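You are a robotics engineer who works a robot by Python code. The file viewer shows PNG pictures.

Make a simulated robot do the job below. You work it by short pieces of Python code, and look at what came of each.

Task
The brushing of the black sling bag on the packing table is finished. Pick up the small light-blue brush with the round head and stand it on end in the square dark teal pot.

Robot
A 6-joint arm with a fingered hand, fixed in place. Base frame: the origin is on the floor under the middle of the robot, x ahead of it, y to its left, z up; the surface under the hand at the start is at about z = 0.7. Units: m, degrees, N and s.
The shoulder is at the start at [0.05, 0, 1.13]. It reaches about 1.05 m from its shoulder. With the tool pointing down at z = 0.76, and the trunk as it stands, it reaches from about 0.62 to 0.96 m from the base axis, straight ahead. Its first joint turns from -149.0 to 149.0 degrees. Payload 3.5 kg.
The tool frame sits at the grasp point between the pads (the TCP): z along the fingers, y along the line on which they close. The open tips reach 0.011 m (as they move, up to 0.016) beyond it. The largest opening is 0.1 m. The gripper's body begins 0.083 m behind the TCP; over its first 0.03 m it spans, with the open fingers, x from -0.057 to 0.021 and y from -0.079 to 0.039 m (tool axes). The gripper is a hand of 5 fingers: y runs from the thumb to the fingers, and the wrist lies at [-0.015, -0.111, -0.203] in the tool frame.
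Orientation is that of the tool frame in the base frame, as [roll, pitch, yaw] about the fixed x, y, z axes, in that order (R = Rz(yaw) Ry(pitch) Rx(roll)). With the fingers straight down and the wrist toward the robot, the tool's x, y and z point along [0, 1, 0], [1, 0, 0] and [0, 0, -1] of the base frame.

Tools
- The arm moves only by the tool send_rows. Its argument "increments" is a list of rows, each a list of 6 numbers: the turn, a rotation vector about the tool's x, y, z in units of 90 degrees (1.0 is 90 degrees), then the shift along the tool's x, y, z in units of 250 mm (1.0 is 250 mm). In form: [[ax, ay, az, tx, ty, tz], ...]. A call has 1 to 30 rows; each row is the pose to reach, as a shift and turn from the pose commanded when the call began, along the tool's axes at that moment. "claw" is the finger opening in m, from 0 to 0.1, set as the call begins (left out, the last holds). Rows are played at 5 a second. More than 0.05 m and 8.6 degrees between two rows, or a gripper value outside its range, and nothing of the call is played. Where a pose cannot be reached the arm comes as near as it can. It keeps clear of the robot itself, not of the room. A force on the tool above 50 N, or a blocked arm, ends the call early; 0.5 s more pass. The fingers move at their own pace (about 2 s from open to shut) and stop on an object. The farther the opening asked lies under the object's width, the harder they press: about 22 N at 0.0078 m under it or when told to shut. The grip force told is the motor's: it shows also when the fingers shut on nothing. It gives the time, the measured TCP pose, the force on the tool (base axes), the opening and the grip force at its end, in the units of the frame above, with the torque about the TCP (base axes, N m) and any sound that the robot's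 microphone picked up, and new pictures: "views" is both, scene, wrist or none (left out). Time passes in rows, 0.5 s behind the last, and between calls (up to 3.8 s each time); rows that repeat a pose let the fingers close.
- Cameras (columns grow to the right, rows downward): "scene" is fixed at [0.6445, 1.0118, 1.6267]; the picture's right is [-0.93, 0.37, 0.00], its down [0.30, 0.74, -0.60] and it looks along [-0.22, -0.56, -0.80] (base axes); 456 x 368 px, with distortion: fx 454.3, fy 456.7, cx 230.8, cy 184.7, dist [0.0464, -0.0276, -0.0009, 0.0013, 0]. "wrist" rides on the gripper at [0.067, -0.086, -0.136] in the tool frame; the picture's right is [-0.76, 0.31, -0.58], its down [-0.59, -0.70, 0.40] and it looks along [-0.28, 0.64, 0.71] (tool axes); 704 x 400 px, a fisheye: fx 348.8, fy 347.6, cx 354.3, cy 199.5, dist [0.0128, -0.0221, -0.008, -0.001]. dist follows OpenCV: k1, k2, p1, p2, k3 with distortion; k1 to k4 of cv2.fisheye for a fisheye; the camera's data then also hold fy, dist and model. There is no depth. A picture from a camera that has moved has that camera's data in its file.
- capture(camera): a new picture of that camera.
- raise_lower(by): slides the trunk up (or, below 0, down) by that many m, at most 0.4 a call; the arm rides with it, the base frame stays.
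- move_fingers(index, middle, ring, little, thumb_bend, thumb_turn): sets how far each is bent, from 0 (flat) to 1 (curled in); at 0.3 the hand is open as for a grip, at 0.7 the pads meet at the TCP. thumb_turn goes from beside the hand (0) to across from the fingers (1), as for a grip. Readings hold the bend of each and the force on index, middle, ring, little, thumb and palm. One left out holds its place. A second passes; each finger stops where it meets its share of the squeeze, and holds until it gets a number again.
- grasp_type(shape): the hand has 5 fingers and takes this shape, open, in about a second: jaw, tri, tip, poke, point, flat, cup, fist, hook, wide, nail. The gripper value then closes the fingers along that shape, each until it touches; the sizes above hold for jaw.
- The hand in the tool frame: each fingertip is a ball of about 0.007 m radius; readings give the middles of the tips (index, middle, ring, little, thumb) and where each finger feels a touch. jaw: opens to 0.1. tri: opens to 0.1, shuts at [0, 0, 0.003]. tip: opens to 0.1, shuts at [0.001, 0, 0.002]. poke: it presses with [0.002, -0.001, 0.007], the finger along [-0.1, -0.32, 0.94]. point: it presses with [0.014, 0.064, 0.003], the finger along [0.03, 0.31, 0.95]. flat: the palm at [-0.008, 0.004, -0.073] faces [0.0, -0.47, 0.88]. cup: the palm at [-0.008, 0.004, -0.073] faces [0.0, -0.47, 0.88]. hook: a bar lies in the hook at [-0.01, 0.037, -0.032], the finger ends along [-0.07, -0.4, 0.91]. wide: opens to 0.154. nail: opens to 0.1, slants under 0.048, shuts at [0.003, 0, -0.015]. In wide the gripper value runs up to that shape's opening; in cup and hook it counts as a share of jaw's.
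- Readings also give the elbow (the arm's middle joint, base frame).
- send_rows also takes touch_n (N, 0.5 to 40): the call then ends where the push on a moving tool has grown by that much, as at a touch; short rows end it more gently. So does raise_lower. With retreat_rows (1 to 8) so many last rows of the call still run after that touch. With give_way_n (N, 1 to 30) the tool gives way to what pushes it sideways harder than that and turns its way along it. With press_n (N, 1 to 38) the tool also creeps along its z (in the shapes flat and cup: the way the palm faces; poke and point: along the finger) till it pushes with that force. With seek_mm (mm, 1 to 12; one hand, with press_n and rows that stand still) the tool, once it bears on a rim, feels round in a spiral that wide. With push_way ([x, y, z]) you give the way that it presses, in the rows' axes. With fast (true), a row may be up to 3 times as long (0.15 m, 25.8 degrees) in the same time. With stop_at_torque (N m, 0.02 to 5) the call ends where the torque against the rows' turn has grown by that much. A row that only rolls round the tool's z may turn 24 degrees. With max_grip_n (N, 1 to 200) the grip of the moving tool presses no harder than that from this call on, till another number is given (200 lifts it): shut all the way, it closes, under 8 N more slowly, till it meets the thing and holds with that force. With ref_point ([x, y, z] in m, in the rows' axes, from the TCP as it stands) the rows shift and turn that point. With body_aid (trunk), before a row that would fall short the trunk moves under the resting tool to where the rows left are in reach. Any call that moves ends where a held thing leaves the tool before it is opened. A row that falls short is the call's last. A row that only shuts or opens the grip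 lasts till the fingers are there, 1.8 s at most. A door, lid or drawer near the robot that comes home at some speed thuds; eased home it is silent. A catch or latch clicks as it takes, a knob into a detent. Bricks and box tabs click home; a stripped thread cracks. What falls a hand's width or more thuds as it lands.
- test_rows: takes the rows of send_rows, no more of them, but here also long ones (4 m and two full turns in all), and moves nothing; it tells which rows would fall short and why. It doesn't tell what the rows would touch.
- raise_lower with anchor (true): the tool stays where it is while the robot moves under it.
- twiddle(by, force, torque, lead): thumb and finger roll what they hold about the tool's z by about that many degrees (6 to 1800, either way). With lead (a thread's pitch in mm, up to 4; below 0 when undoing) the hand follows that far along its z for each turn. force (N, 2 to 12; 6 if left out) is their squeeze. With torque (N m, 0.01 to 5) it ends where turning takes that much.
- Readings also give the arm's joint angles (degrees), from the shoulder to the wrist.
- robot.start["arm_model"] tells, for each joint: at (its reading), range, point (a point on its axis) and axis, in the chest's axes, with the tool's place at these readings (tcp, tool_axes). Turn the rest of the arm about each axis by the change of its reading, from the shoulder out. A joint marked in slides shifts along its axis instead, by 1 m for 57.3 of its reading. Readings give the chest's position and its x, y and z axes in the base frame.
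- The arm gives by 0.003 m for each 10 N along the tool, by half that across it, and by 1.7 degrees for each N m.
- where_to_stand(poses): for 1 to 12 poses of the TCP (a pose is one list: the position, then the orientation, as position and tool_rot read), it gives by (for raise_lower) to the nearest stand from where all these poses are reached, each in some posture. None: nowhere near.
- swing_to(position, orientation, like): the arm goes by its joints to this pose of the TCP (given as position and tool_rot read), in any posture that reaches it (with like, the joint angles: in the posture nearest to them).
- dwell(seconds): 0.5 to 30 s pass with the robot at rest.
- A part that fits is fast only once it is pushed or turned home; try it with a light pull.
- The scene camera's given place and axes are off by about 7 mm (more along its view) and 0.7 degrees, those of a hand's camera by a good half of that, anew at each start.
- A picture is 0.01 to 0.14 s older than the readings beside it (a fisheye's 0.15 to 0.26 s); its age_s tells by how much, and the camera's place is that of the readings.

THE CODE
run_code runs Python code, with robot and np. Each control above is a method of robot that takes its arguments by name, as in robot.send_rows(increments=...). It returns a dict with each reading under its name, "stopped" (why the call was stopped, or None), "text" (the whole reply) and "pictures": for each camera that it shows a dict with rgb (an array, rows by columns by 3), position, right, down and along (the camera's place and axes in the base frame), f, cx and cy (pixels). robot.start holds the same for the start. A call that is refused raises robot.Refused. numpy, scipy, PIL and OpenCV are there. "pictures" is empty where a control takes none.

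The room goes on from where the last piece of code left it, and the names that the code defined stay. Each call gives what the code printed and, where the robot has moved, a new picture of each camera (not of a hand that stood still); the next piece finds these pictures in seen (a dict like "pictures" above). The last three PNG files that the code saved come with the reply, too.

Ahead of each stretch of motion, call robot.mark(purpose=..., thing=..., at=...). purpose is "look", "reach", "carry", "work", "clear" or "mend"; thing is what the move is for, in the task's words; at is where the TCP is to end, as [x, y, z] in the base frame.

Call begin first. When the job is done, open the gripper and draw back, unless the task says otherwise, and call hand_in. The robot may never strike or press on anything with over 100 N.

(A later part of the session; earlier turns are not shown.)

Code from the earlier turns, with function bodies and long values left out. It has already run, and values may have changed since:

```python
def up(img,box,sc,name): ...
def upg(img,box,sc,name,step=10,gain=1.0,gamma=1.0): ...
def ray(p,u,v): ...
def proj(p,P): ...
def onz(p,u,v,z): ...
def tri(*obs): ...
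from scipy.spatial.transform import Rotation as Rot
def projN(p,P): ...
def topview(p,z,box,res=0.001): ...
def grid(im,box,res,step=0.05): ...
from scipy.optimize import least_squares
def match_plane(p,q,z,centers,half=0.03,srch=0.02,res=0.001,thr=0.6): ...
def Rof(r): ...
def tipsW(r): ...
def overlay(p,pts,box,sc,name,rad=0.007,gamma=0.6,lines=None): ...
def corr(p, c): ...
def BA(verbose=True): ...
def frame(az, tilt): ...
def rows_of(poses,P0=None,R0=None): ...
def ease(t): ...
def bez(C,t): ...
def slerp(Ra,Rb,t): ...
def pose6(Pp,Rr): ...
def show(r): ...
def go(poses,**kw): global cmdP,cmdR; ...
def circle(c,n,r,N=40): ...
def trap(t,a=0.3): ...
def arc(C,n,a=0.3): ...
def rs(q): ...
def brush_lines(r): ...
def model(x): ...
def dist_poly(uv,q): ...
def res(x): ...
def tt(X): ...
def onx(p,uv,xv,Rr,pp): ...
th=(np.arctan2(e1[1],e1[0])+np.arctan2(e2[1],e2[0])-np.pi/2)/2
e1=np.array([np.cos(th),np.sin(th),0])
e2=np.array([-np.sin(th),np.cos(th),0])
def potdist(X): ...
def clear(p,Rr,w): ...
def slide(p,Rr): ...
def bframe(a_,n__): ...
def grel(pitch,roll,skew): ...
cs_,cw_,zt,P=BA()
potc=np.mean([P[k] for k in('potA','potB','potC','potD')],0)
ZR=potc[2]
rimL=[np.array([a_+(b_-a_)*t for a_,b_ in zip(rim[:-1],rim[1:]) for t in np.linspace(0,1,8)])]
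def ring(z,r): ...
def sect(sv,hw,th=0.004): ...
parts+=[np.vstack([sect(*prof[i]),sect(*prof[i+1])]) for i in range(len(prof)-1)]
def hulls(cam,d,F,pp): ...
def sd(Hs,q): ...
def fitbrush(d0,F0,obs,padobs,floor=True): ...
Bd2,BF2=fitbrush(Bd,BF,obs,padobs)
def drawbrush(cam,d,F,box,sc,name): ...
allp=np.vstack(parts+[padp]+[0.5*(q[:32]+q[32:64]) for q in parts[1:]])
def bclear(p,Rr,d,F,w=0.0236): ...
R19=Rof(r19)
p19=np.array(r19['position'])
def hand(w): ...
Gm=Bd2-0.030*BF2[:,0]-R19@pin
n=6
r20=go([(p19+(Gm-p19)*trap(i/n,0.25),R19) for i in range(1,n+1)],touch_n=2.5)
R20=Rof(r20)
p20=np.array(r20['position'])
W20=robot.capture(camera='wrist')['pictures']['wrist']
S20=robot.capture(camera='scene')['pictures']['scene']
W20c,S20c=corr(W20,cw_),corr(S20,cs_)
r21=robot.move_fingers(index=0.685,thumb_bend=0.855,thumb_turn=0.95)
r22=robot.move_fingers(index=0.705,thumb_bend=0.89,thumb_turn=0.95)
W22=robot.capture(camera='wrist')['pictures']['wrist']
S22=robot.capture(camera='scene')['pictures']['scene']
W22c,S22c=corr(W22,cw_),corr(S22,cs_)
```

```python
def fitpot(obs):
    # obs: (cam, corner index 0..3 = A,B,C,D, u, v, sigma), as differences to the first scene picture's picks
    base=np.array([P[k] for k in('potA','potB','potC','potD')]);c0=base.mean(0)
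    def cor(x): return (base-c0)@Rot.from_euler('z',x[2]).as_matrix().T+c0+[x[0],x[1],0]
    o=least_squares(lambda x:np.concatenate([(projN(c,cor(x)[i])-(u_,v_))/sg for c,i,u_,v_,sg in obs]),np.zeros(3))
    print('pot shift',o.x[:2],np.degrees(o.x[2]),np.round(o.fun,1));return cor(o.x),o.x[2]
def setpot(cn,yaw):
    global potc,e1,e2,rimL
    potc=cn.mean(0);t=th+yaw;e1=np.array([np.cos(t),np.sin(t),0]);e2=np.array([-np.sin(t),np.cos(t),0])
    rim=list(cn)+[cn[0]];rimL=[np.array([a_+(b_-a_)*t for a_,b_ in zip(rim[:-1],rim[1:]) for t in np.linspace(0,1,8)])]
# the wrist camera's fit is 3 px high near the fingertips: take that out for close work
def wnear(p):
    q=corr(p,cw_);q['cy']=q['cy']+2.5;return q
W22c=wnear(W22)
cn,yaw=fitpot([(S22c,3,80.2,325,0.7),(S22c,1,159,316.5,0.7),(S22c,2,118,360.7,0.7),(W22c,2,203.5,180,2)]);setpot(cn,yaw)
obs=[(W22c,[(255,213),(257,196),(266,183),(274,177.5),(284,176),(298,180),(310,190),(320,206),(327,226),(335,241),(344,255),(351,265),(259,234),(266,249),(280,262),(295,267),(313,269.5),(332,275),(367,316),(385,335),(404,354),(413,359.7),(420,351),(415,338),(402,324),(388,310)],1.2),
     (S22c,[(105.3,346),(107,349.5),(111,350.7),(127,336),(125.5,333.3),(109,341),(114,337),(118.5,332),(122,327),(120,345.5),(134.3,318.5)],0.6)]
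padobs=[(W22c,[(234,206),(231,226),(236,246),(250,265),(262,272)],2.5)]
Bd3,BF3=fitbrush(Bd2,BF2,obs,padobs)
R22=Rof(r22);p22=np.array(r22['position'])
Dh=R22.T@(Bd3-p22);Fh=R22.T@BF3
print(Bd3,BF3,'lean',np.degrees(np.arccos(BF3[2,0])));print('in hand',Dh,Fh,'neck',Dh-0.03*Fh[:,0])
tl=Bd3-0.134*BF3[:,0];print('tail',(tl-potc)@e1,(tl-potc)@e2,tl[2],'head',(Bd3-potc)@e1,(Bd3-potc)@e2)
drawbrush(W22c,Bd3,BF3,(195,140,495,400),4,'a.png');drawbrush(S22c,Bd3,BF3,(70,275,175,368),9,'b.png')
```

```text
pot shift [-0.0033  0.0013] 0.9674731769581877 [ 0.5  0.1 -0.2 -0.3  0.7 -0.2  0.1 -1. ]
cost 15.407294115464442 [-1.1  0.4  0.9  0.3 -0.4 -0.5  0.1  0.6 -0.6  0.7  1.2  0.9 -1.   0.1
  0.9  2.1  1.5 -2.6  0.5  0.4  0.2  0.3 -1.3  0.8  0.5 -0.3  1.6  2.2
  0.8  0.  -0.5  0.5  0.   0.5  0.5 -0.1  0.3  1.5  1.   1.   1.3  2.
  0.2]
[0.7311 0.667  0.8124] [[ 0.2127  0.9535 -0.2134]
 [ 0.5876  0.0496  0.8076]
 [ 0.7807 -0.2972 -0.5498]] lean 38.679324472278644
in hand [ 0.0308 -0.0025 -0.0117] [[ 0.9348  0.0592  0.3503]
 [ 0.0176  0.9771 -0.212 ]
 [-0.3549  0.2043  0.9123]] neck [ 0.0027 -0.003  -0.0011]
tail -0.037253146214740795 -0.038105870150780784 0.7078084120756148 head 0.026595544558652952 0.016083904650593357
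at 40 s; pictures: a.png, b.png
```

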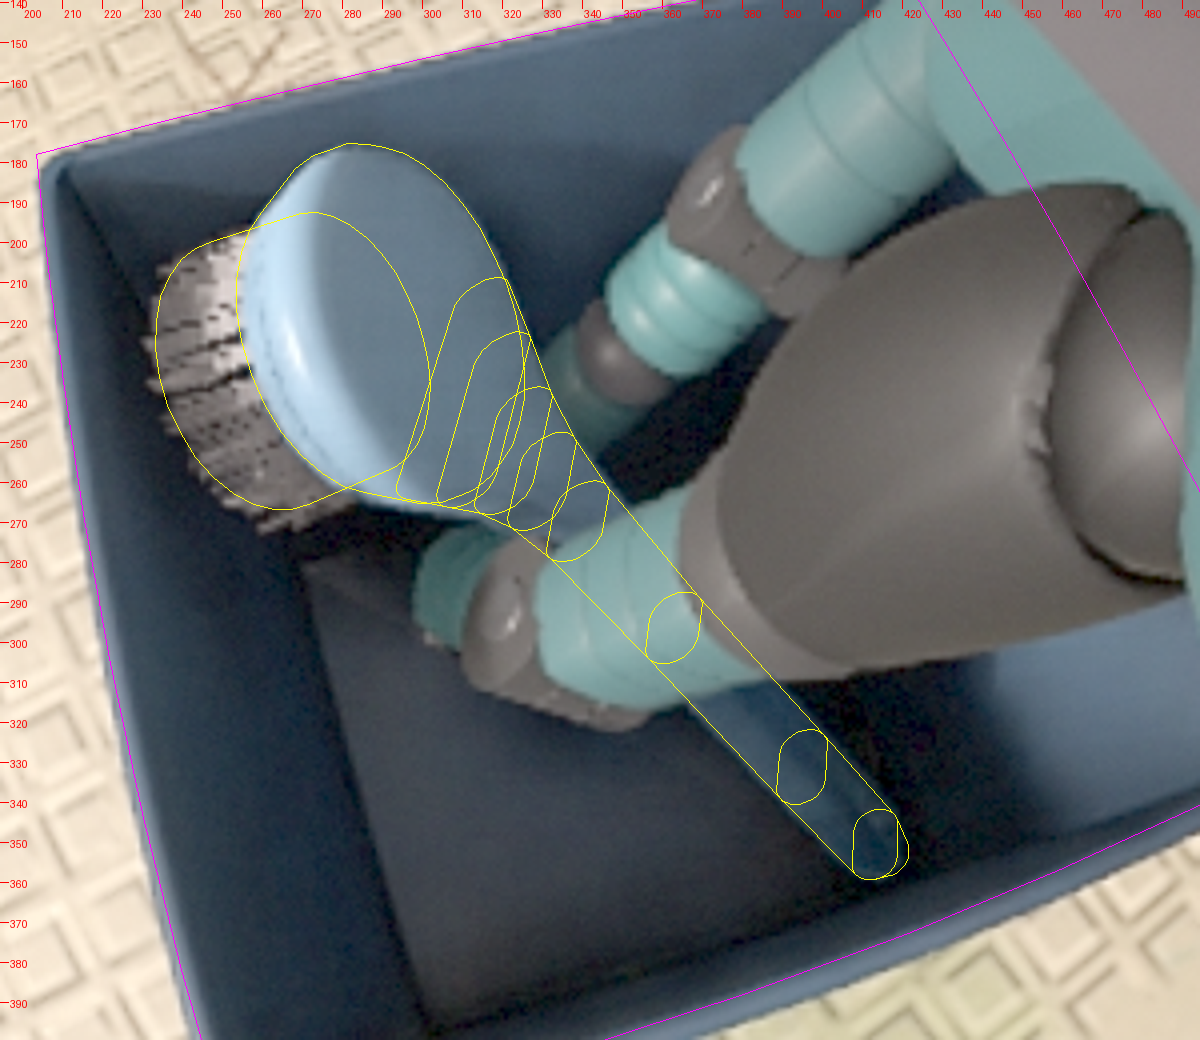

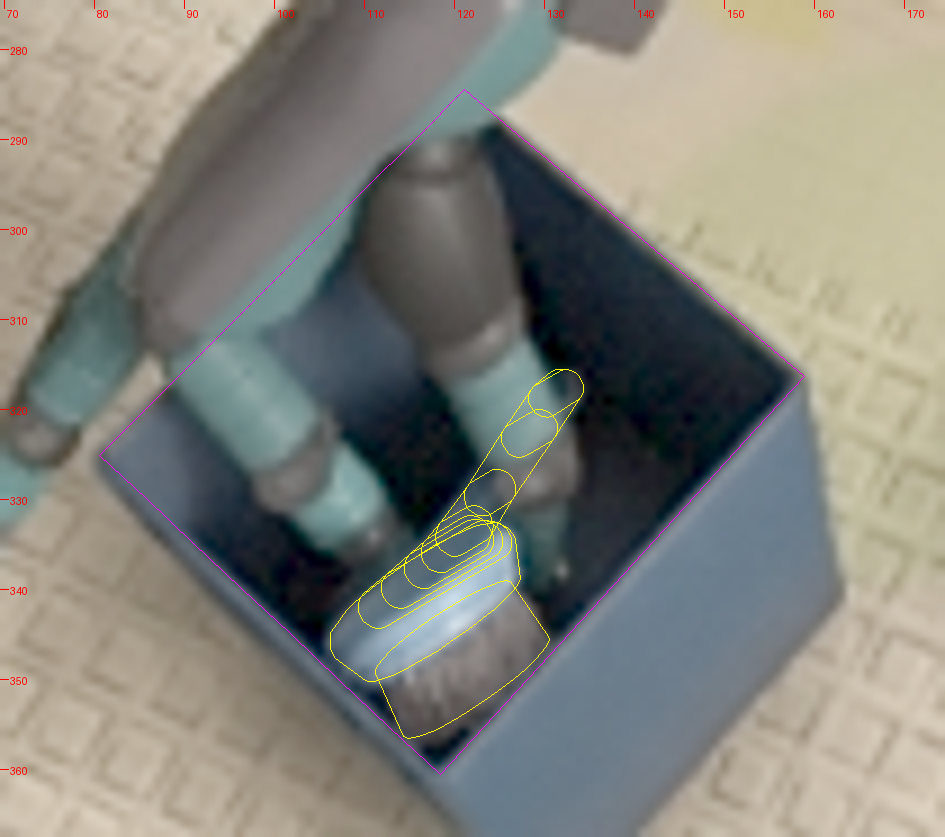

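```python
kz=np.array([0,0,1.])
def brushpose(foot,head_e):
    # foot: (e1,e2,z); head_e: (e1,e2) of the disc's centre
    f=np.r_[(potc+foot[0]*e1+foot[1]*e2)[:2],foot[2]];h=(head_e[0]-foot[0])*e1+(head_e[1]-foot[1])*e2
    a_=(h+kz*np.sqrt(0.134**2-h@h))/0.134
    y_=e1-a_*(e1@a_);y_/=np.linalg.norm(y_)
    return f+0.134*a_,np.stack([a_,y_,np.cross(a_,y_)],1)
def toolpose(d,F): Rr=F@Fh.T;return d-Rr@Dh,Rr
def potclear_brush(d,F):
    X=d+allp@F.T;q=X-potc;m=np.maximum(np.abs(q@e1),np.abs(q@e2));hw=0.047-0.0045*np.clip((ZR-X[:,2])/0.122,0,1)
    c=np.hypot(hw-m,np.maximum(X[:,2]-ZR,0))*np.where((m>hw)&(X[:,2]<ZR),-1,1);hd=X[:,2]>0.77
    return round(float(c[hd].min()),4),round(float(c[~hd].min()),4),round(float(X[:,2].min()),4)
print('now',clear(p22,R22,0.0094),potclear_brush(Bd3,BF3))
for sh in(0,0.005,0.010,0.014,0.018):
    d_,F_=brushpose((sh-0.003,-0.0352,0.7075),(sh,0.0225));q,Rr=toolpose(d_,F_)
    print(sh,d_,round(np.degrees(np.arccos(F_[2,0])),1),clear(q,Rr,0.0094),clear(q,Rr,0.02),round(slide(q,Rr),2),potclear_brush(d_,F_))
```

```text
now (np.float64(0.0037267143349859443), 'ip') (-0.0009, 0.0008, 0.7052)
0 [0.7048 0.6593 0.8284] 25.5 (np.float64(0.001735443449811221), 'mid') (np.float64(0.001735443449811221), 'mid') 17.32 (0.0015, 0.0039, 0.7058)
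0.005 [0.7092 0.6618 0.8284] 25.5 (np.float64(0.003575786560548166), 'mid') (np.float64(0.003575786560548166), 'mid') 17.59 (0.0015, 0.0039, 0.7058)
0.01 [0.7135 0.6643 0.8284] 25.5 (np.float64(0.005654335420274418), 'mid') (np.float64(0.005654335420274418), 'mid') 17.87 (0.0015, 0.0039, 0.7058)
0.014 [0.717  0.6663 0.8284] 25.5 (np.float64(0.004506079527251298), 'ip') (np.float64(0.0016846260588165192), 'im') 18.09 (0.0015, 0.0039, 0.7058)
0.018 [0.7204 0.6683 0.8284] 25.5 (np.float64(0.0008259635252107437), 'im') (np.float64(-0.0022973570449587363), 'im') 18.31 (0.0015, 0.0039, 0.7058)
at 40 s; pictures: none, as the robot has not moved
```

```python
dE,FE=brushpose((0.008,-0.033,0.7075+0.006),(0.010,0.0195))
f0=Bd3-0.134*BF3[:,0];fE=dE-0.134*FE[:,0]
n=11;pathT=[]
for i in range(1,n+1):
    t=ease(i/n);F_=slerp(BF3,FE,t)
    nk=bez([Bd3-0.03*BF3[:,0],(Bd3-0.03*BF3[:,0]+dE-0.03*FE[:,0])/2+0.010*kz+0.002*e2-0.002*e1,dE-0.03*FE[:,0]],t)
    d_=nk+0.03*F_[:,0];q,Rr=toolpose(d_,F_);pathT.append((q,Rr))
    c=clear(q,Rr,0.0094);print(q,round(float(c[0]),4),c[1],round(slide(q,Rr),2),potclear_brush(d_,F_))
cmdP,cmdR=p22.copy(),R22.copy()
print(robot.test_rows(increments=rows_of(pathT))['text'])
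```

```text
[0.7269 0.6474 0.787 ] 0.0043 ip 18.66 (-0.0004, 0.0008, 0.7056)
[0.7265 0.6477 0.7893] 0.0061 ip 18.48 (0.001, 0.0007, 0.7067)
[0.7258 0.6482 0.7925] 0.0069 ip 18.23 (0.0022, 0.0008, 0.7081)
[0.7251 0.6487 0.7963] 0.0065 mid 17.97 (0.0017, 0.001, 0.7097)
[0.7245 0.6493 0.7998] 0.0055 mid 17.75 (0.0026, 0.0015, 0.7111)
[0.724  0.6499 0.8027] 0.006 mid 17.61 (0.0039, 0.0023, 0.712)
[0.7238 0.6504 0.8048] 0.0075 mid 17.57 (0.0053, 0.0033, 0.7125)
[0.7237 0.6508 0.806 ] 0.0091 mid 17.6 (0.0064, 0.0044, 0.7125)
[0.7238 0.651  0.8065] 0.0099 im 17.68 (0.0072, 0.0053, 0.7123)
[0.7238 0.6512 0.8067] 0.0099 im 17.76 (0.0077, 0.006, 0.712)
[0.7239 0.6513 0.8067] 0.0099 im 17.78 (0.0079, 0.0062, 0.7119)
rows 11 max step 0.0038 4.52
every row is in reach
fingertips at the last pose, as now bent (base frame): [[0.731, 0.659, 0.81], [0.827, 0.659, 0.822], [0.825, 0.64, 0.809], [0.813, 0.612, 0.8], [0.708, 0.654, 0.804]]
at 40 s; pictures: scene, wrist
```

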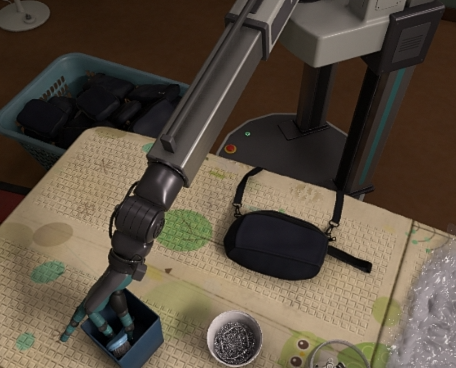

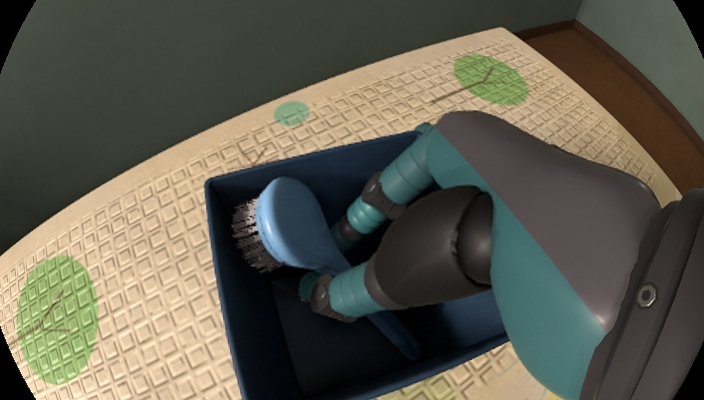

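```python
pathT=[]
for i in range(1,n+1):
    t=ease(i/n);F_=Rot.from_rotvec(e1*np.radians(2.5)*np.sin(np.pi*t)**0.7).as_matrix()@slerp(BF3,FE,t)
    nk=bez([Bd3-0.03*BF3[:,0],(Bd3-0.03*BF3[:,0]+dE-0.03*FE[:,0])/2+0.012*kz+0.003*e2-0.002*e1,dE-0.03*FE[:,0]],t)
    d_=nk+0.03*F_[:,0];q,Rr=toolpose(d_,F_);pathT.append((q,Rr))
    c=clear(q,Rr,0.0094);print(round(float(c[0]),4),c[1],potclear_brush(d_,F_))
assert min(clear(q,Rr,0.0094)[0] for q,Rr in pathT)>0.004
robot.mark(purpose='mend',thing='small light-blue brush',at=[float(v) for v in pathT[-1][0]-[0,0,0.006]])
r23=go(pathT)
W23=robot.capture(camera='wrist')['pictures']['wrist'];S23=robot.capture(camera='scene')['pictures']['scene'];W23c,S23c=wnear(W23),corr(S23,cs_)
R23=Rof(r23);p23=np.array(r23['position'])
drawbrush(W23c,p23+R23@Dh,R23@Fh,(195,130,495,400),4,'a.png');drawbrush(S23c,p23+R23@Dh,R23@Fh,(65,275,175,368),9,'b.png')
```

```text
0.004 ip (-0.0004, 0.0013, 0.7054)
0.0054 ip (0.001, 0.0022, 0.7063)
0.0068 ip (0.0027, 0.0033, 0.7076)
0.0071 mid (0.0027, 0.0046, 0.7091)
0.0055 mid (0.004, 0.0057, 0.7104)
0.0055 mid (0.0054, 0.0066, 0.7113)
0.0067 mid (0.0063, 0.0071, 0.7119)
0.0084 mid (0.0072, 0.0072, 0.712)
0.0099 im (0.0077, 0.007, 0.712)
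0.0099 im (0.0079, 0.0066, 0.7119)
0.0099 im (0.0079, 0.0062, 0.7119)
rows 11 max step 0.0041 4.52
clock: 42.7
position: [0.7243, 0.6494, 0.806]
tool_rot: [173.3, -45.9, 113.1]
force: [0.5, -0.1, 0.2]
ft_torque: [0.0, 0.01, -0.02]
gripper_width: 0.0087
grip_force: 3.7
shape: fingers
bend: [0.71, 0.0, 0.01, 0.01, 0.05, 0.98]
finger forces: [3.8, 0.1, 0.1, 0.1, 3.5, 0.0]
fingertips: [[0.0061, 0.0063, 0.0019], [-0.0116, 0.1025, -0.0219], [-0.0328, 0.0935, -0.0266], [-0.0523, 0.0725, -0.0386], [0.0127, -0.0151, 0.0059]]
touch: [[0.0075, 0.0017, 0.0011], -, -, -, [0.0098, -0.0119, 0.0008]]
joint angles: [-37.1, 75.1, 0.0, 17.7, 50.3, -26.0, -3.0]
elbow: [0.5795, 0.4026, 0.9536]
joints allow a turn about the tool's z of: [0.0, -30.0]
trunk travel left (down, up): [-0.625, 0.085]
chest position: [-0.0003, 0.0013, 1.1292]
chest axes: [[1.0, 0.0, 0.0005], [0.0, 1.0, -0.0018], [-0.0005, 0.0018, 1.0]]
at 43 s; pictures: scene, wrist, a.png, b.png
```

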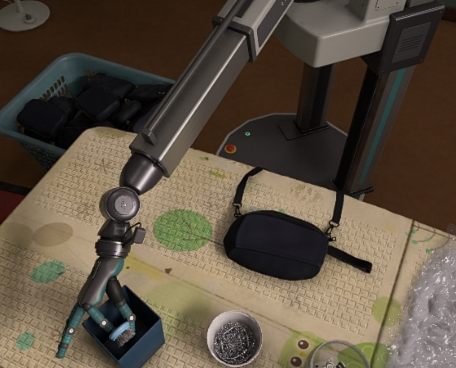

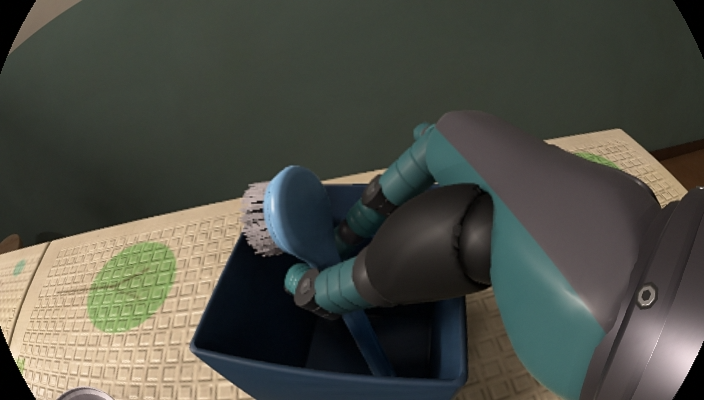

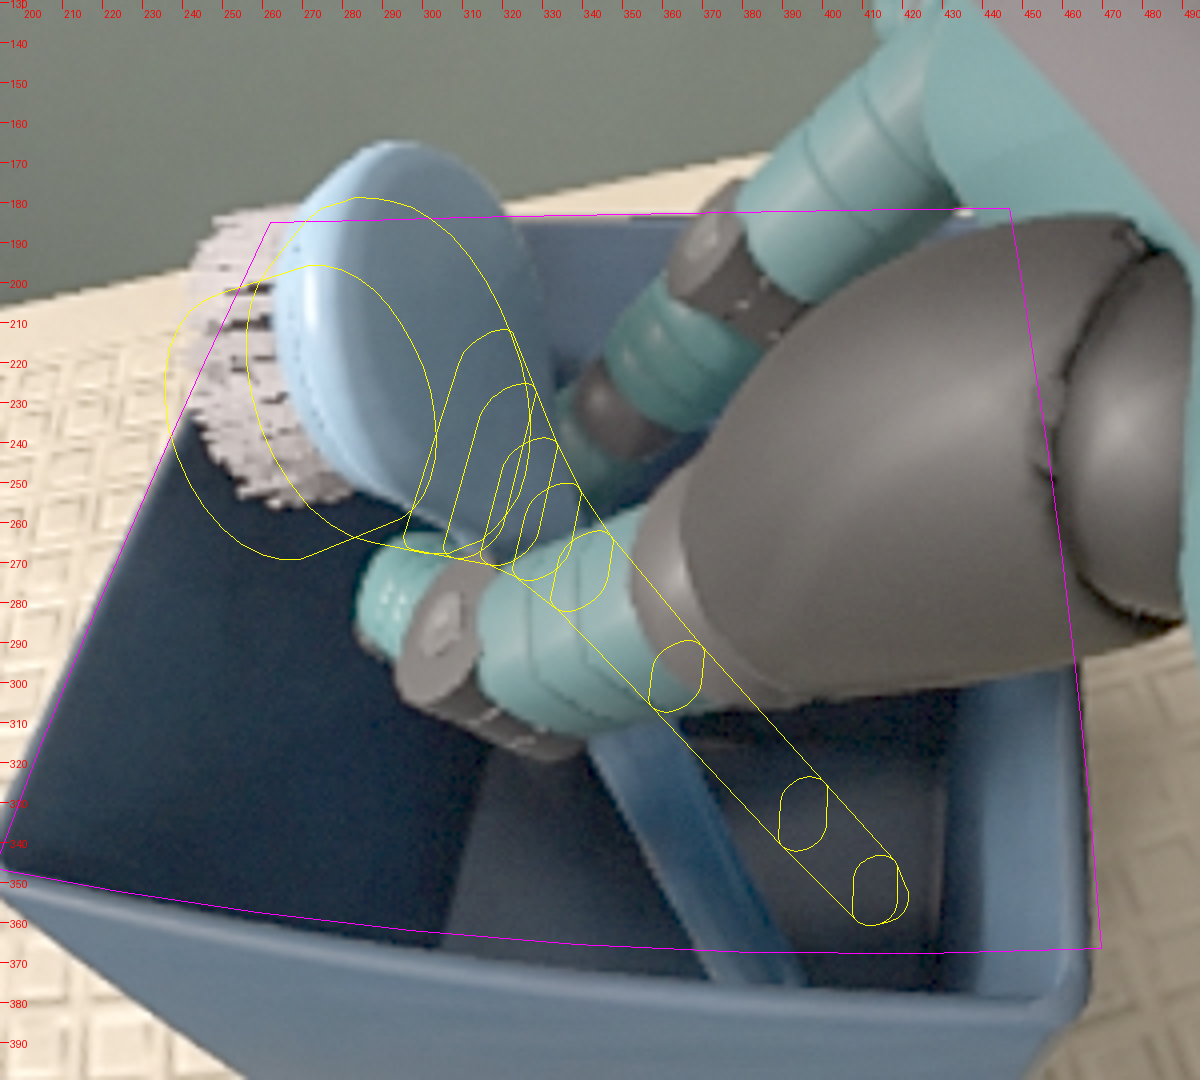

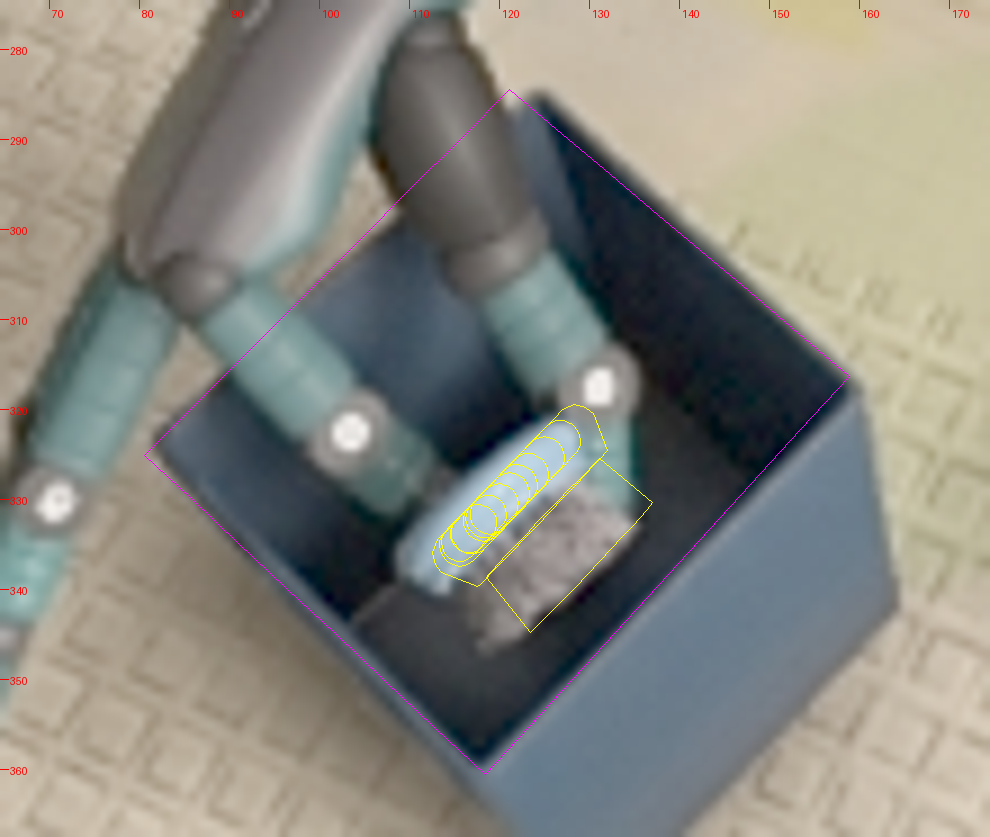

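```python
upg(W23['rgb'],(185,150,475,400),5,'a.png',gamma=0.5)
upg(S23['rgb'],(75,280,170,368),12,'b.png',gamma=0.45)
```

```text
at 43 s; pictures: a.png, b.png
```

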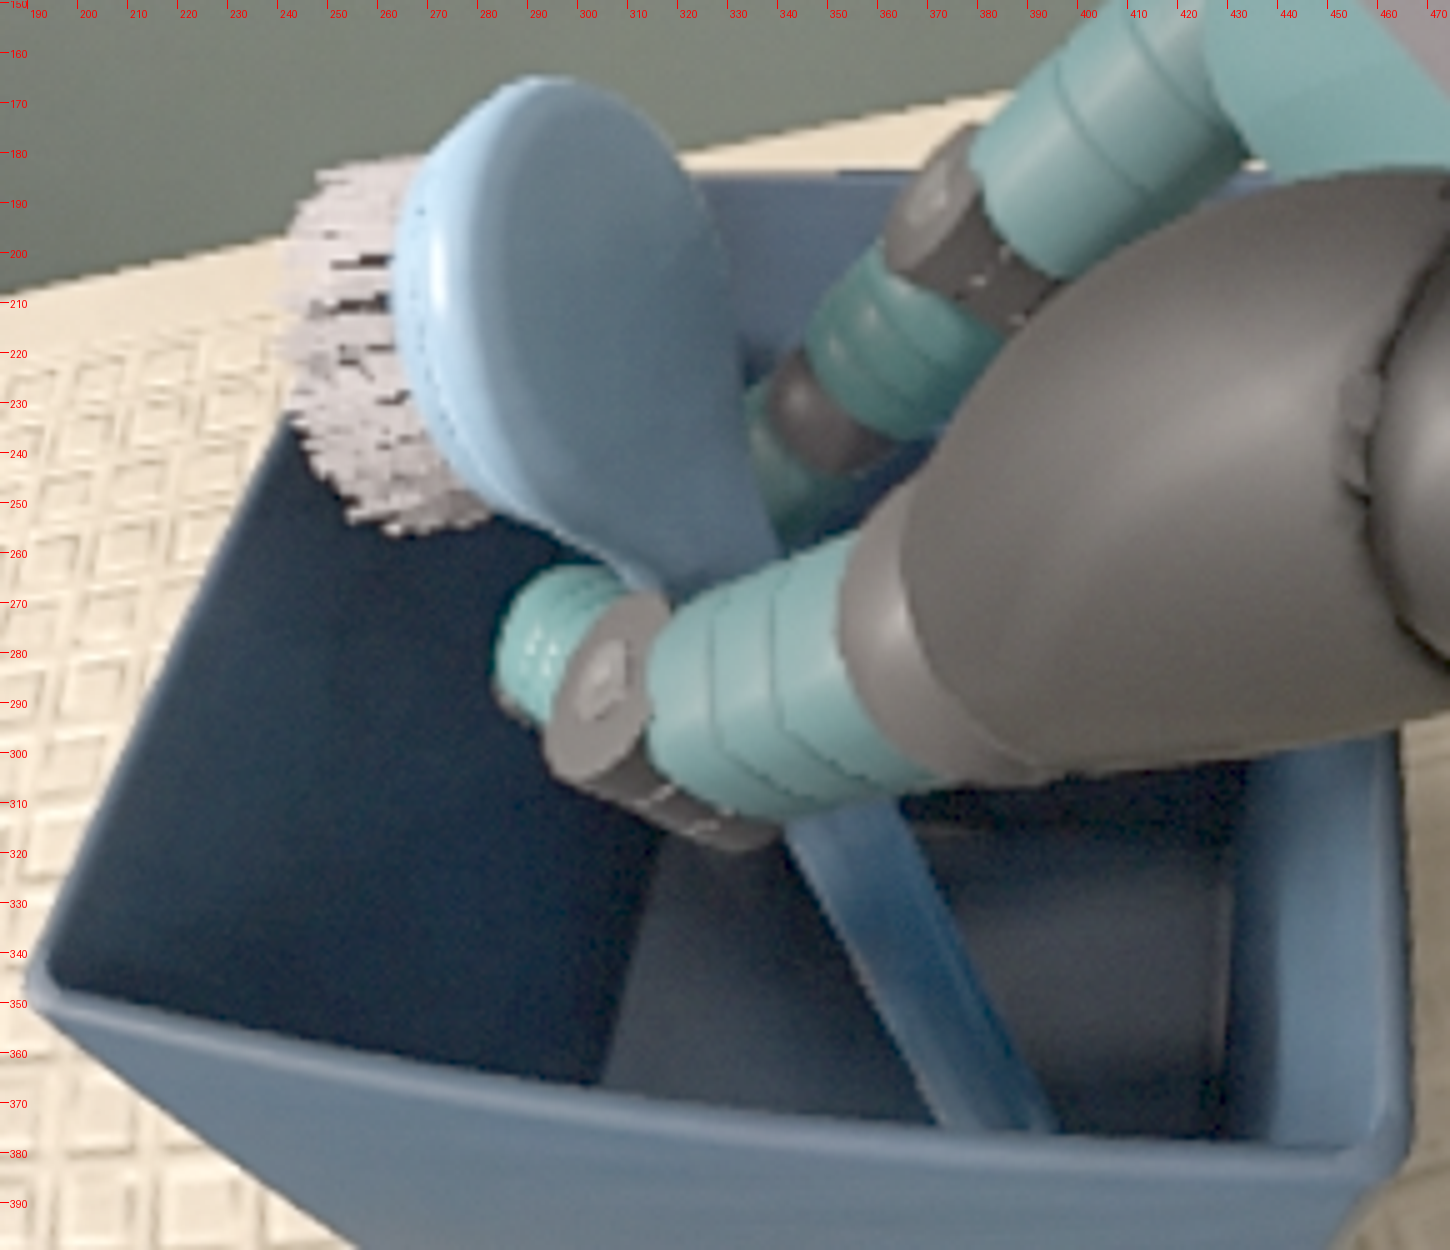

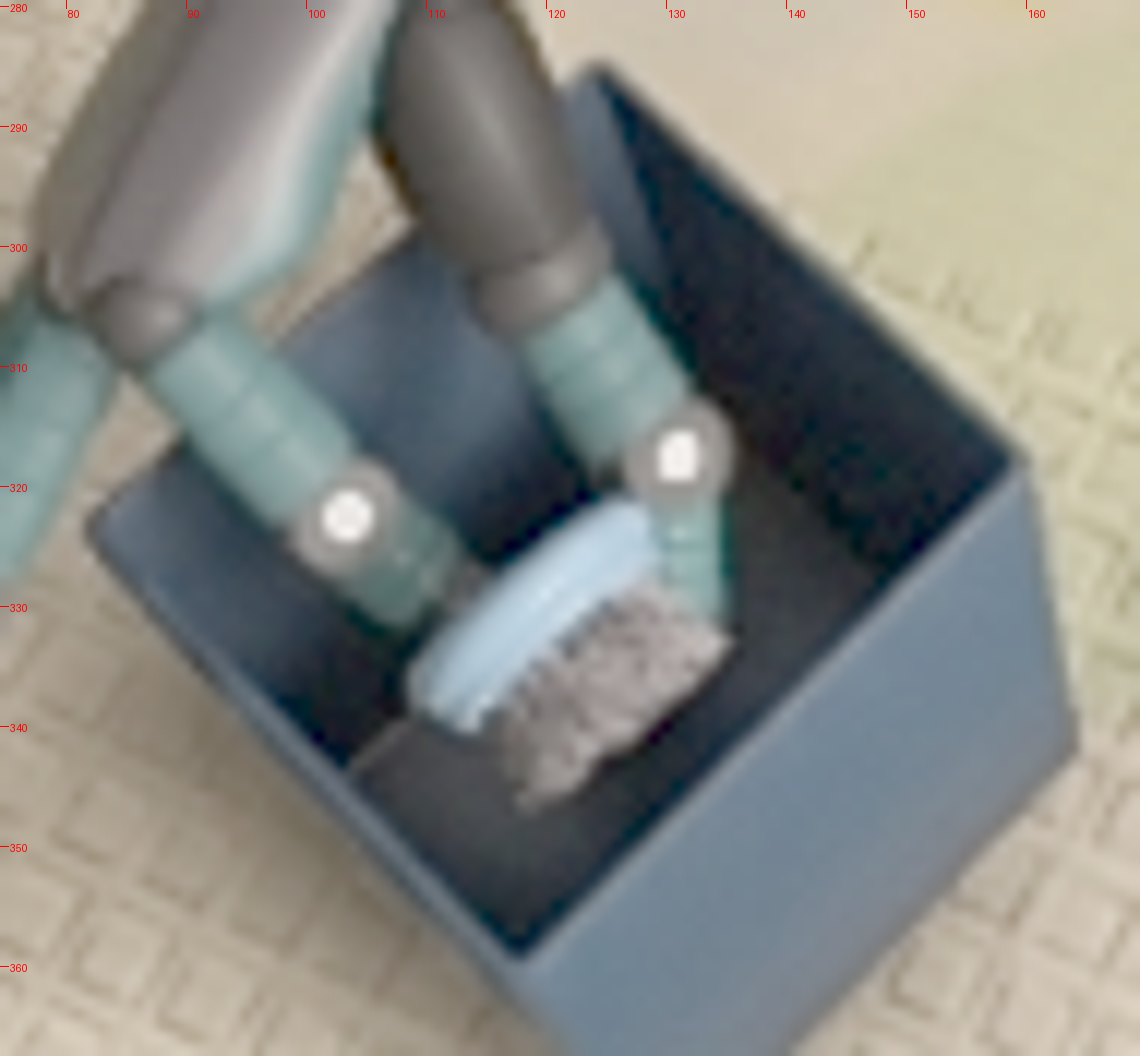

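```python
cn,yaw=fitpot([(S23c,0,124.3,284.3,0.7),(S23c,3,81.3,323.5,0.7),(S23c,1,160.2,318,0.7),(S23c,2,117.7,360.5,0.7),(W23c,1,188.5,349,4),(W23c,0,467,385,4)]);setpot(cn,yaw)
obs=[(W23c,[(263,207),(265,191),(272,178),(283,167),(294,164.5),(306,167.5),(318,178),(327,196),(332,220),(335,240),(340,260),(266,226),(273,241),(284,252),(298,259),(313,269),(342,318),(356,343),(372,373),(364,310),(378,340),(395,373)],1.2),
     (S23c,[(108.3,336),(110,339),(113.5,340.3),(110.5,332),(116,327),(121,323),(126,321),(129,323)],0.6)]
padobs=[(W23c,[(247,185),(242,197),(241,215),(245,238),(255,253),(266,256)],2.5),(S23c,[(118,347),(127,341),(135.5,333),(116,342)],0.8)]
F0=Rot.from_rotvec(R23[:,2]*np.radians(15)).as_matrix()@R23@Fh
Bd4,BF4=fitbrush(p23+R23@(Dh+[0,0.006,0]),F0,obs,padobs,floor=False)
Dh=R23.T@(Bd4-p23);Fh=R23.T@BF4
print(Bd4,BF4,'lean',np.degrees(np.arccos(BF4[2,0])));print('in hand',Dh,Fh,'neck',Dh-0.03*Fh[:,0])
tl=Bd4-0.134*BF4[:,0];print('tail',(tl-potc)@e1,(tl-potc)@e2,tl[2],'head',(Bd4-potc)@e1,(Bd4-potc)@e2,'y axis',BF4[:,1]@e1,BF4[:,1]@e2,BF4[2,1])
print(potclear_brush(Bd4,BF4),clear(p23,R23,0.0094))
drawbrush(W23c,Bd4,BF4,(185,140,495,400),4,'a.png');drawbrush(S23c,Bd4,BF4,(70,275,175,368),9,'b.png')
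```

```text
pot shift [-0.0054  0.0011] -1.533575236149987 [-0.7 -0.6  0.9 -0.9 -0.4 -0.8  0.2 -0.4 -0.4 -1.1 -1.5 -1.7]
cost 15.66257396715661 [-1.  -0.7  0.4  1.2  0.7  0.5  0.1  0.1  0.1  0.5  0.3 -0.8  0.1  1.8
  1.8  1.   1.1  0.5  0.5  1.5  0.5  0.7  0.8  1.3  0.5  0.7  0.5  0.6
 -0.3  0.7  1.6  0.6 -0.1  1.   2.2  1.8  1.7  1.5  2.3  0.2]
[0.7205 0.6607 0.8391] [[ 0.0813  0.93   -0.3584]
 [ 0.36    0.308   0.8807]
 [ 0.9294 -0.2006 -0.3097]] lean 21.65559377653143
in hand [ 0.032   0.0026 -0.0143] [[ 0.8757 -0.2008  0.4392]
 [ 0.2649  0.9602 -0.0891]
 [-0.4038  0.1943  0.894 ]] neck [ 0.0057 -0.0054 -0.0022]
tail -0.016298406477204028 -0.022177815930031985 0.7145439382324572 head 0.015485211991148563 0.01570437211477844 y axis 0.9677383392894805 -0.15245738594996658 -0.20059723861145112
(0.0109, 0.0168, 0.713) (np.float64(0.007901698336955382), 'im')
at 43 s; pictures: a.png, b.png
```

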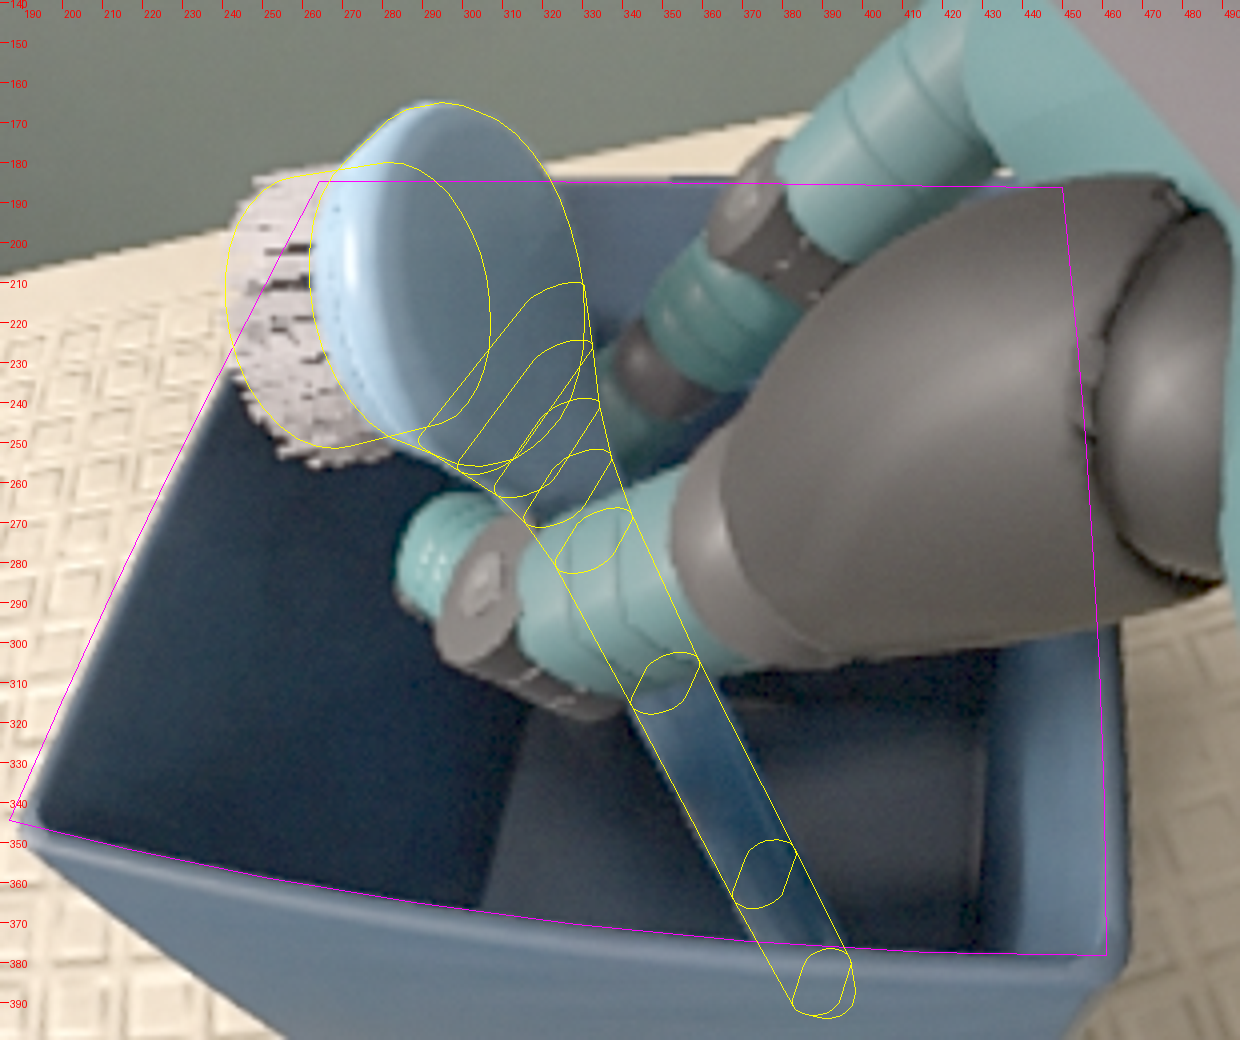

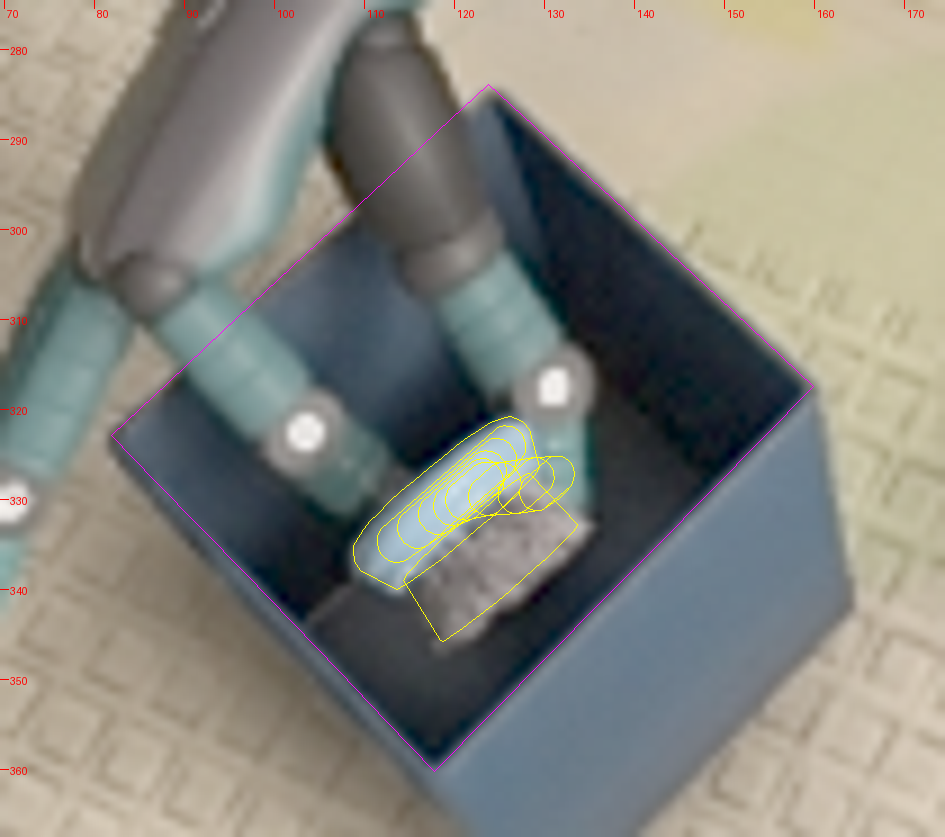

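```python
padp=np.vstack([ring(0.008,0.0155),ring(0.0225,0.0172)]);allp=np.vstack(parts+[padp]+[0.5*(q[:32]+q[32:64]) for q in parts[1:]])
for sh in(0,0.004,0.008,0.012):
    d_,F_=brushpose((sh-0.002,-0.0345,0.7075),(sh,0.021));q,Rr=toolpose(d_,F_)
    print(sh,q,round(np.degrees(np.arccos(F_[2,0])),1),clear(q,Rr,0.0094),clear(q,Rr,0.02),round(slide(q,Rr),2),potclear_brush(d_,F_),np.degrees(Rot.from_matrix(R23.T@Rr).magnitude()))
```

```text
0 [0.7168 0.6475 0.7984] 24.5 (np.float64(0.0046274941400089534), 'tc') (np.float64(0.0043823283631577396), 'tc') 17.62 (0.0027, 0.0045, 0.7058) 15.41854418240971
0.004 [0.7204 0.6494 0.7984] 24.5 (np.float64(0.004627494140008881), 'tc') (np.float64(0.004382328363157663), 'tc') 17.83 (0.0027, 0.0045, 0.7058) 15.41854418240971
0.008 [0.7239 0.6512 0.7984] 24.5 (np.float64(0.0046274941400088875), 'tc') (np.float64(0.00438232836315767), 'tc') 18.05 (0.0027, 0.0045, 0.7058) 15.41854418240971
0.012 [0.7275 0.653  0.7984] 24.5 (np.float64(0.004627494140008905), 'tc') (np.float64(0.0024110598852065037), 'im') 18.27 (0.0027, 0.0045, 0.7058) 15.41854418240971
at 43 s; pictures: none, as the robot has not moved
```

```python
dE,FE=brushpose((0.004,-0.0335,0.7075+0.004),(0.006,0.020))
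n=6;pathT=[]
for i in range(1,n+1):
    t=ease(i/n);F_=slerp(BF4,FE,t)
    nk=(Bd4-0.03*BF4[:,0])*(1-t)+(dE-0.03*FE[:,0])*t
    d_=nk+0.03*F_[:,0];q,Rr=toolpose(d_,F_);pathT.append((q,Rr))
    c=clear(q,Rr,0.0094);print(round(float(c[0]),4),c[1],potclear_brush(d_,F_))
cmdP,cmdR=p23.copy(),R23.copy()
robot.mark(purpose='mend',thing='small light-blue brush',at=[float(v) for v in pathT[-1][0]-[0,0,0.004]])
r24=go(pathT);print(pathT[-1][0])
W24=robot.capture(camera='wrist')['pictures']['wrist'];S24=robot.capture(camera='scene')['pictures']['scene'];W24c,S24c=wnear(W24),corr(S24,cs_)
R24=Rof(r24);p24=np.array(r24['position'])
drawbrush(W24c,p24+R24@Dh,R24@Fh,(185,140,495,400),4,'c.png')
upg(W24['rgb'],(185,140,475,400),5,'a.png',gamma=0.5)
upg(S24['rgb'],(75,280,170,368),12,'b.png',gamma=0.45)
```

```text
0.0082 im (0.0096, 0.016, 0.7127)
0.0089 im (0.0088, 0.0137, 0.7118)
0.0093 tc (0.0078, 0.0108, 0.7108)
0.0084 tc (0.0066, 0.0081, 0.7102)
0.0077 tc (0.0058, 0.0063, 0.7099)
0.0075 tc (0.0054, 0.0057, 0.7099)
rows 6 max step 0.0009 3.76
clock: 44.4
position: [0.7221, 0.65, 0.8042]
tool_rot: [159.8, -39.5, 131.6]
force: [0.4, -0.9, 0.3]
ft_torque: [0.01, -0.02, 0.02]
gripper_width: 0.0087
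grip_force: 3.7
shape: fingers
bend: [0.71, 0.0, 0.01, 0.01, 0.05, 0.98]
finger forces: [3.9, 0.0, 0.1, 0.1, 3.5, 0.0]
fingertips: [[0.0061, 0.0063, 0.0019], [-0.0116, 0.1025, -0.0219], [-0.0328, 0.0935, -0.0266], [-0.0523, 0.0725, -0.0386], [0.0127, -0.0151, 0.0059]]
touch: [[0.0076, 0.0022, 0.0003], -, -, -, [0.0103, -0.0122, 0.001]]
joint angles: [-36.3, 74.0, 0.0, 17.9, 66.9, -27.3, -32.1]
elbow: [0.5899, 0.3931, 0.9384]
joints allow a turn about the tool's z of: [10.0, -20.0]
trunk travel left (down, up): [-0.625, 0.085]
chest position: [-0.0003, 0.0013, 1.1292]
chest axes: [[1.0, 0.0, 0.0005], [0.0, 1.0, -0.0018], [-0.0005, 0.0018, 1.0]]
[0.7224 0.6499 0.803 ]
at 44 s; pictures: scene, wrist, c.png, a.png, b.png
```

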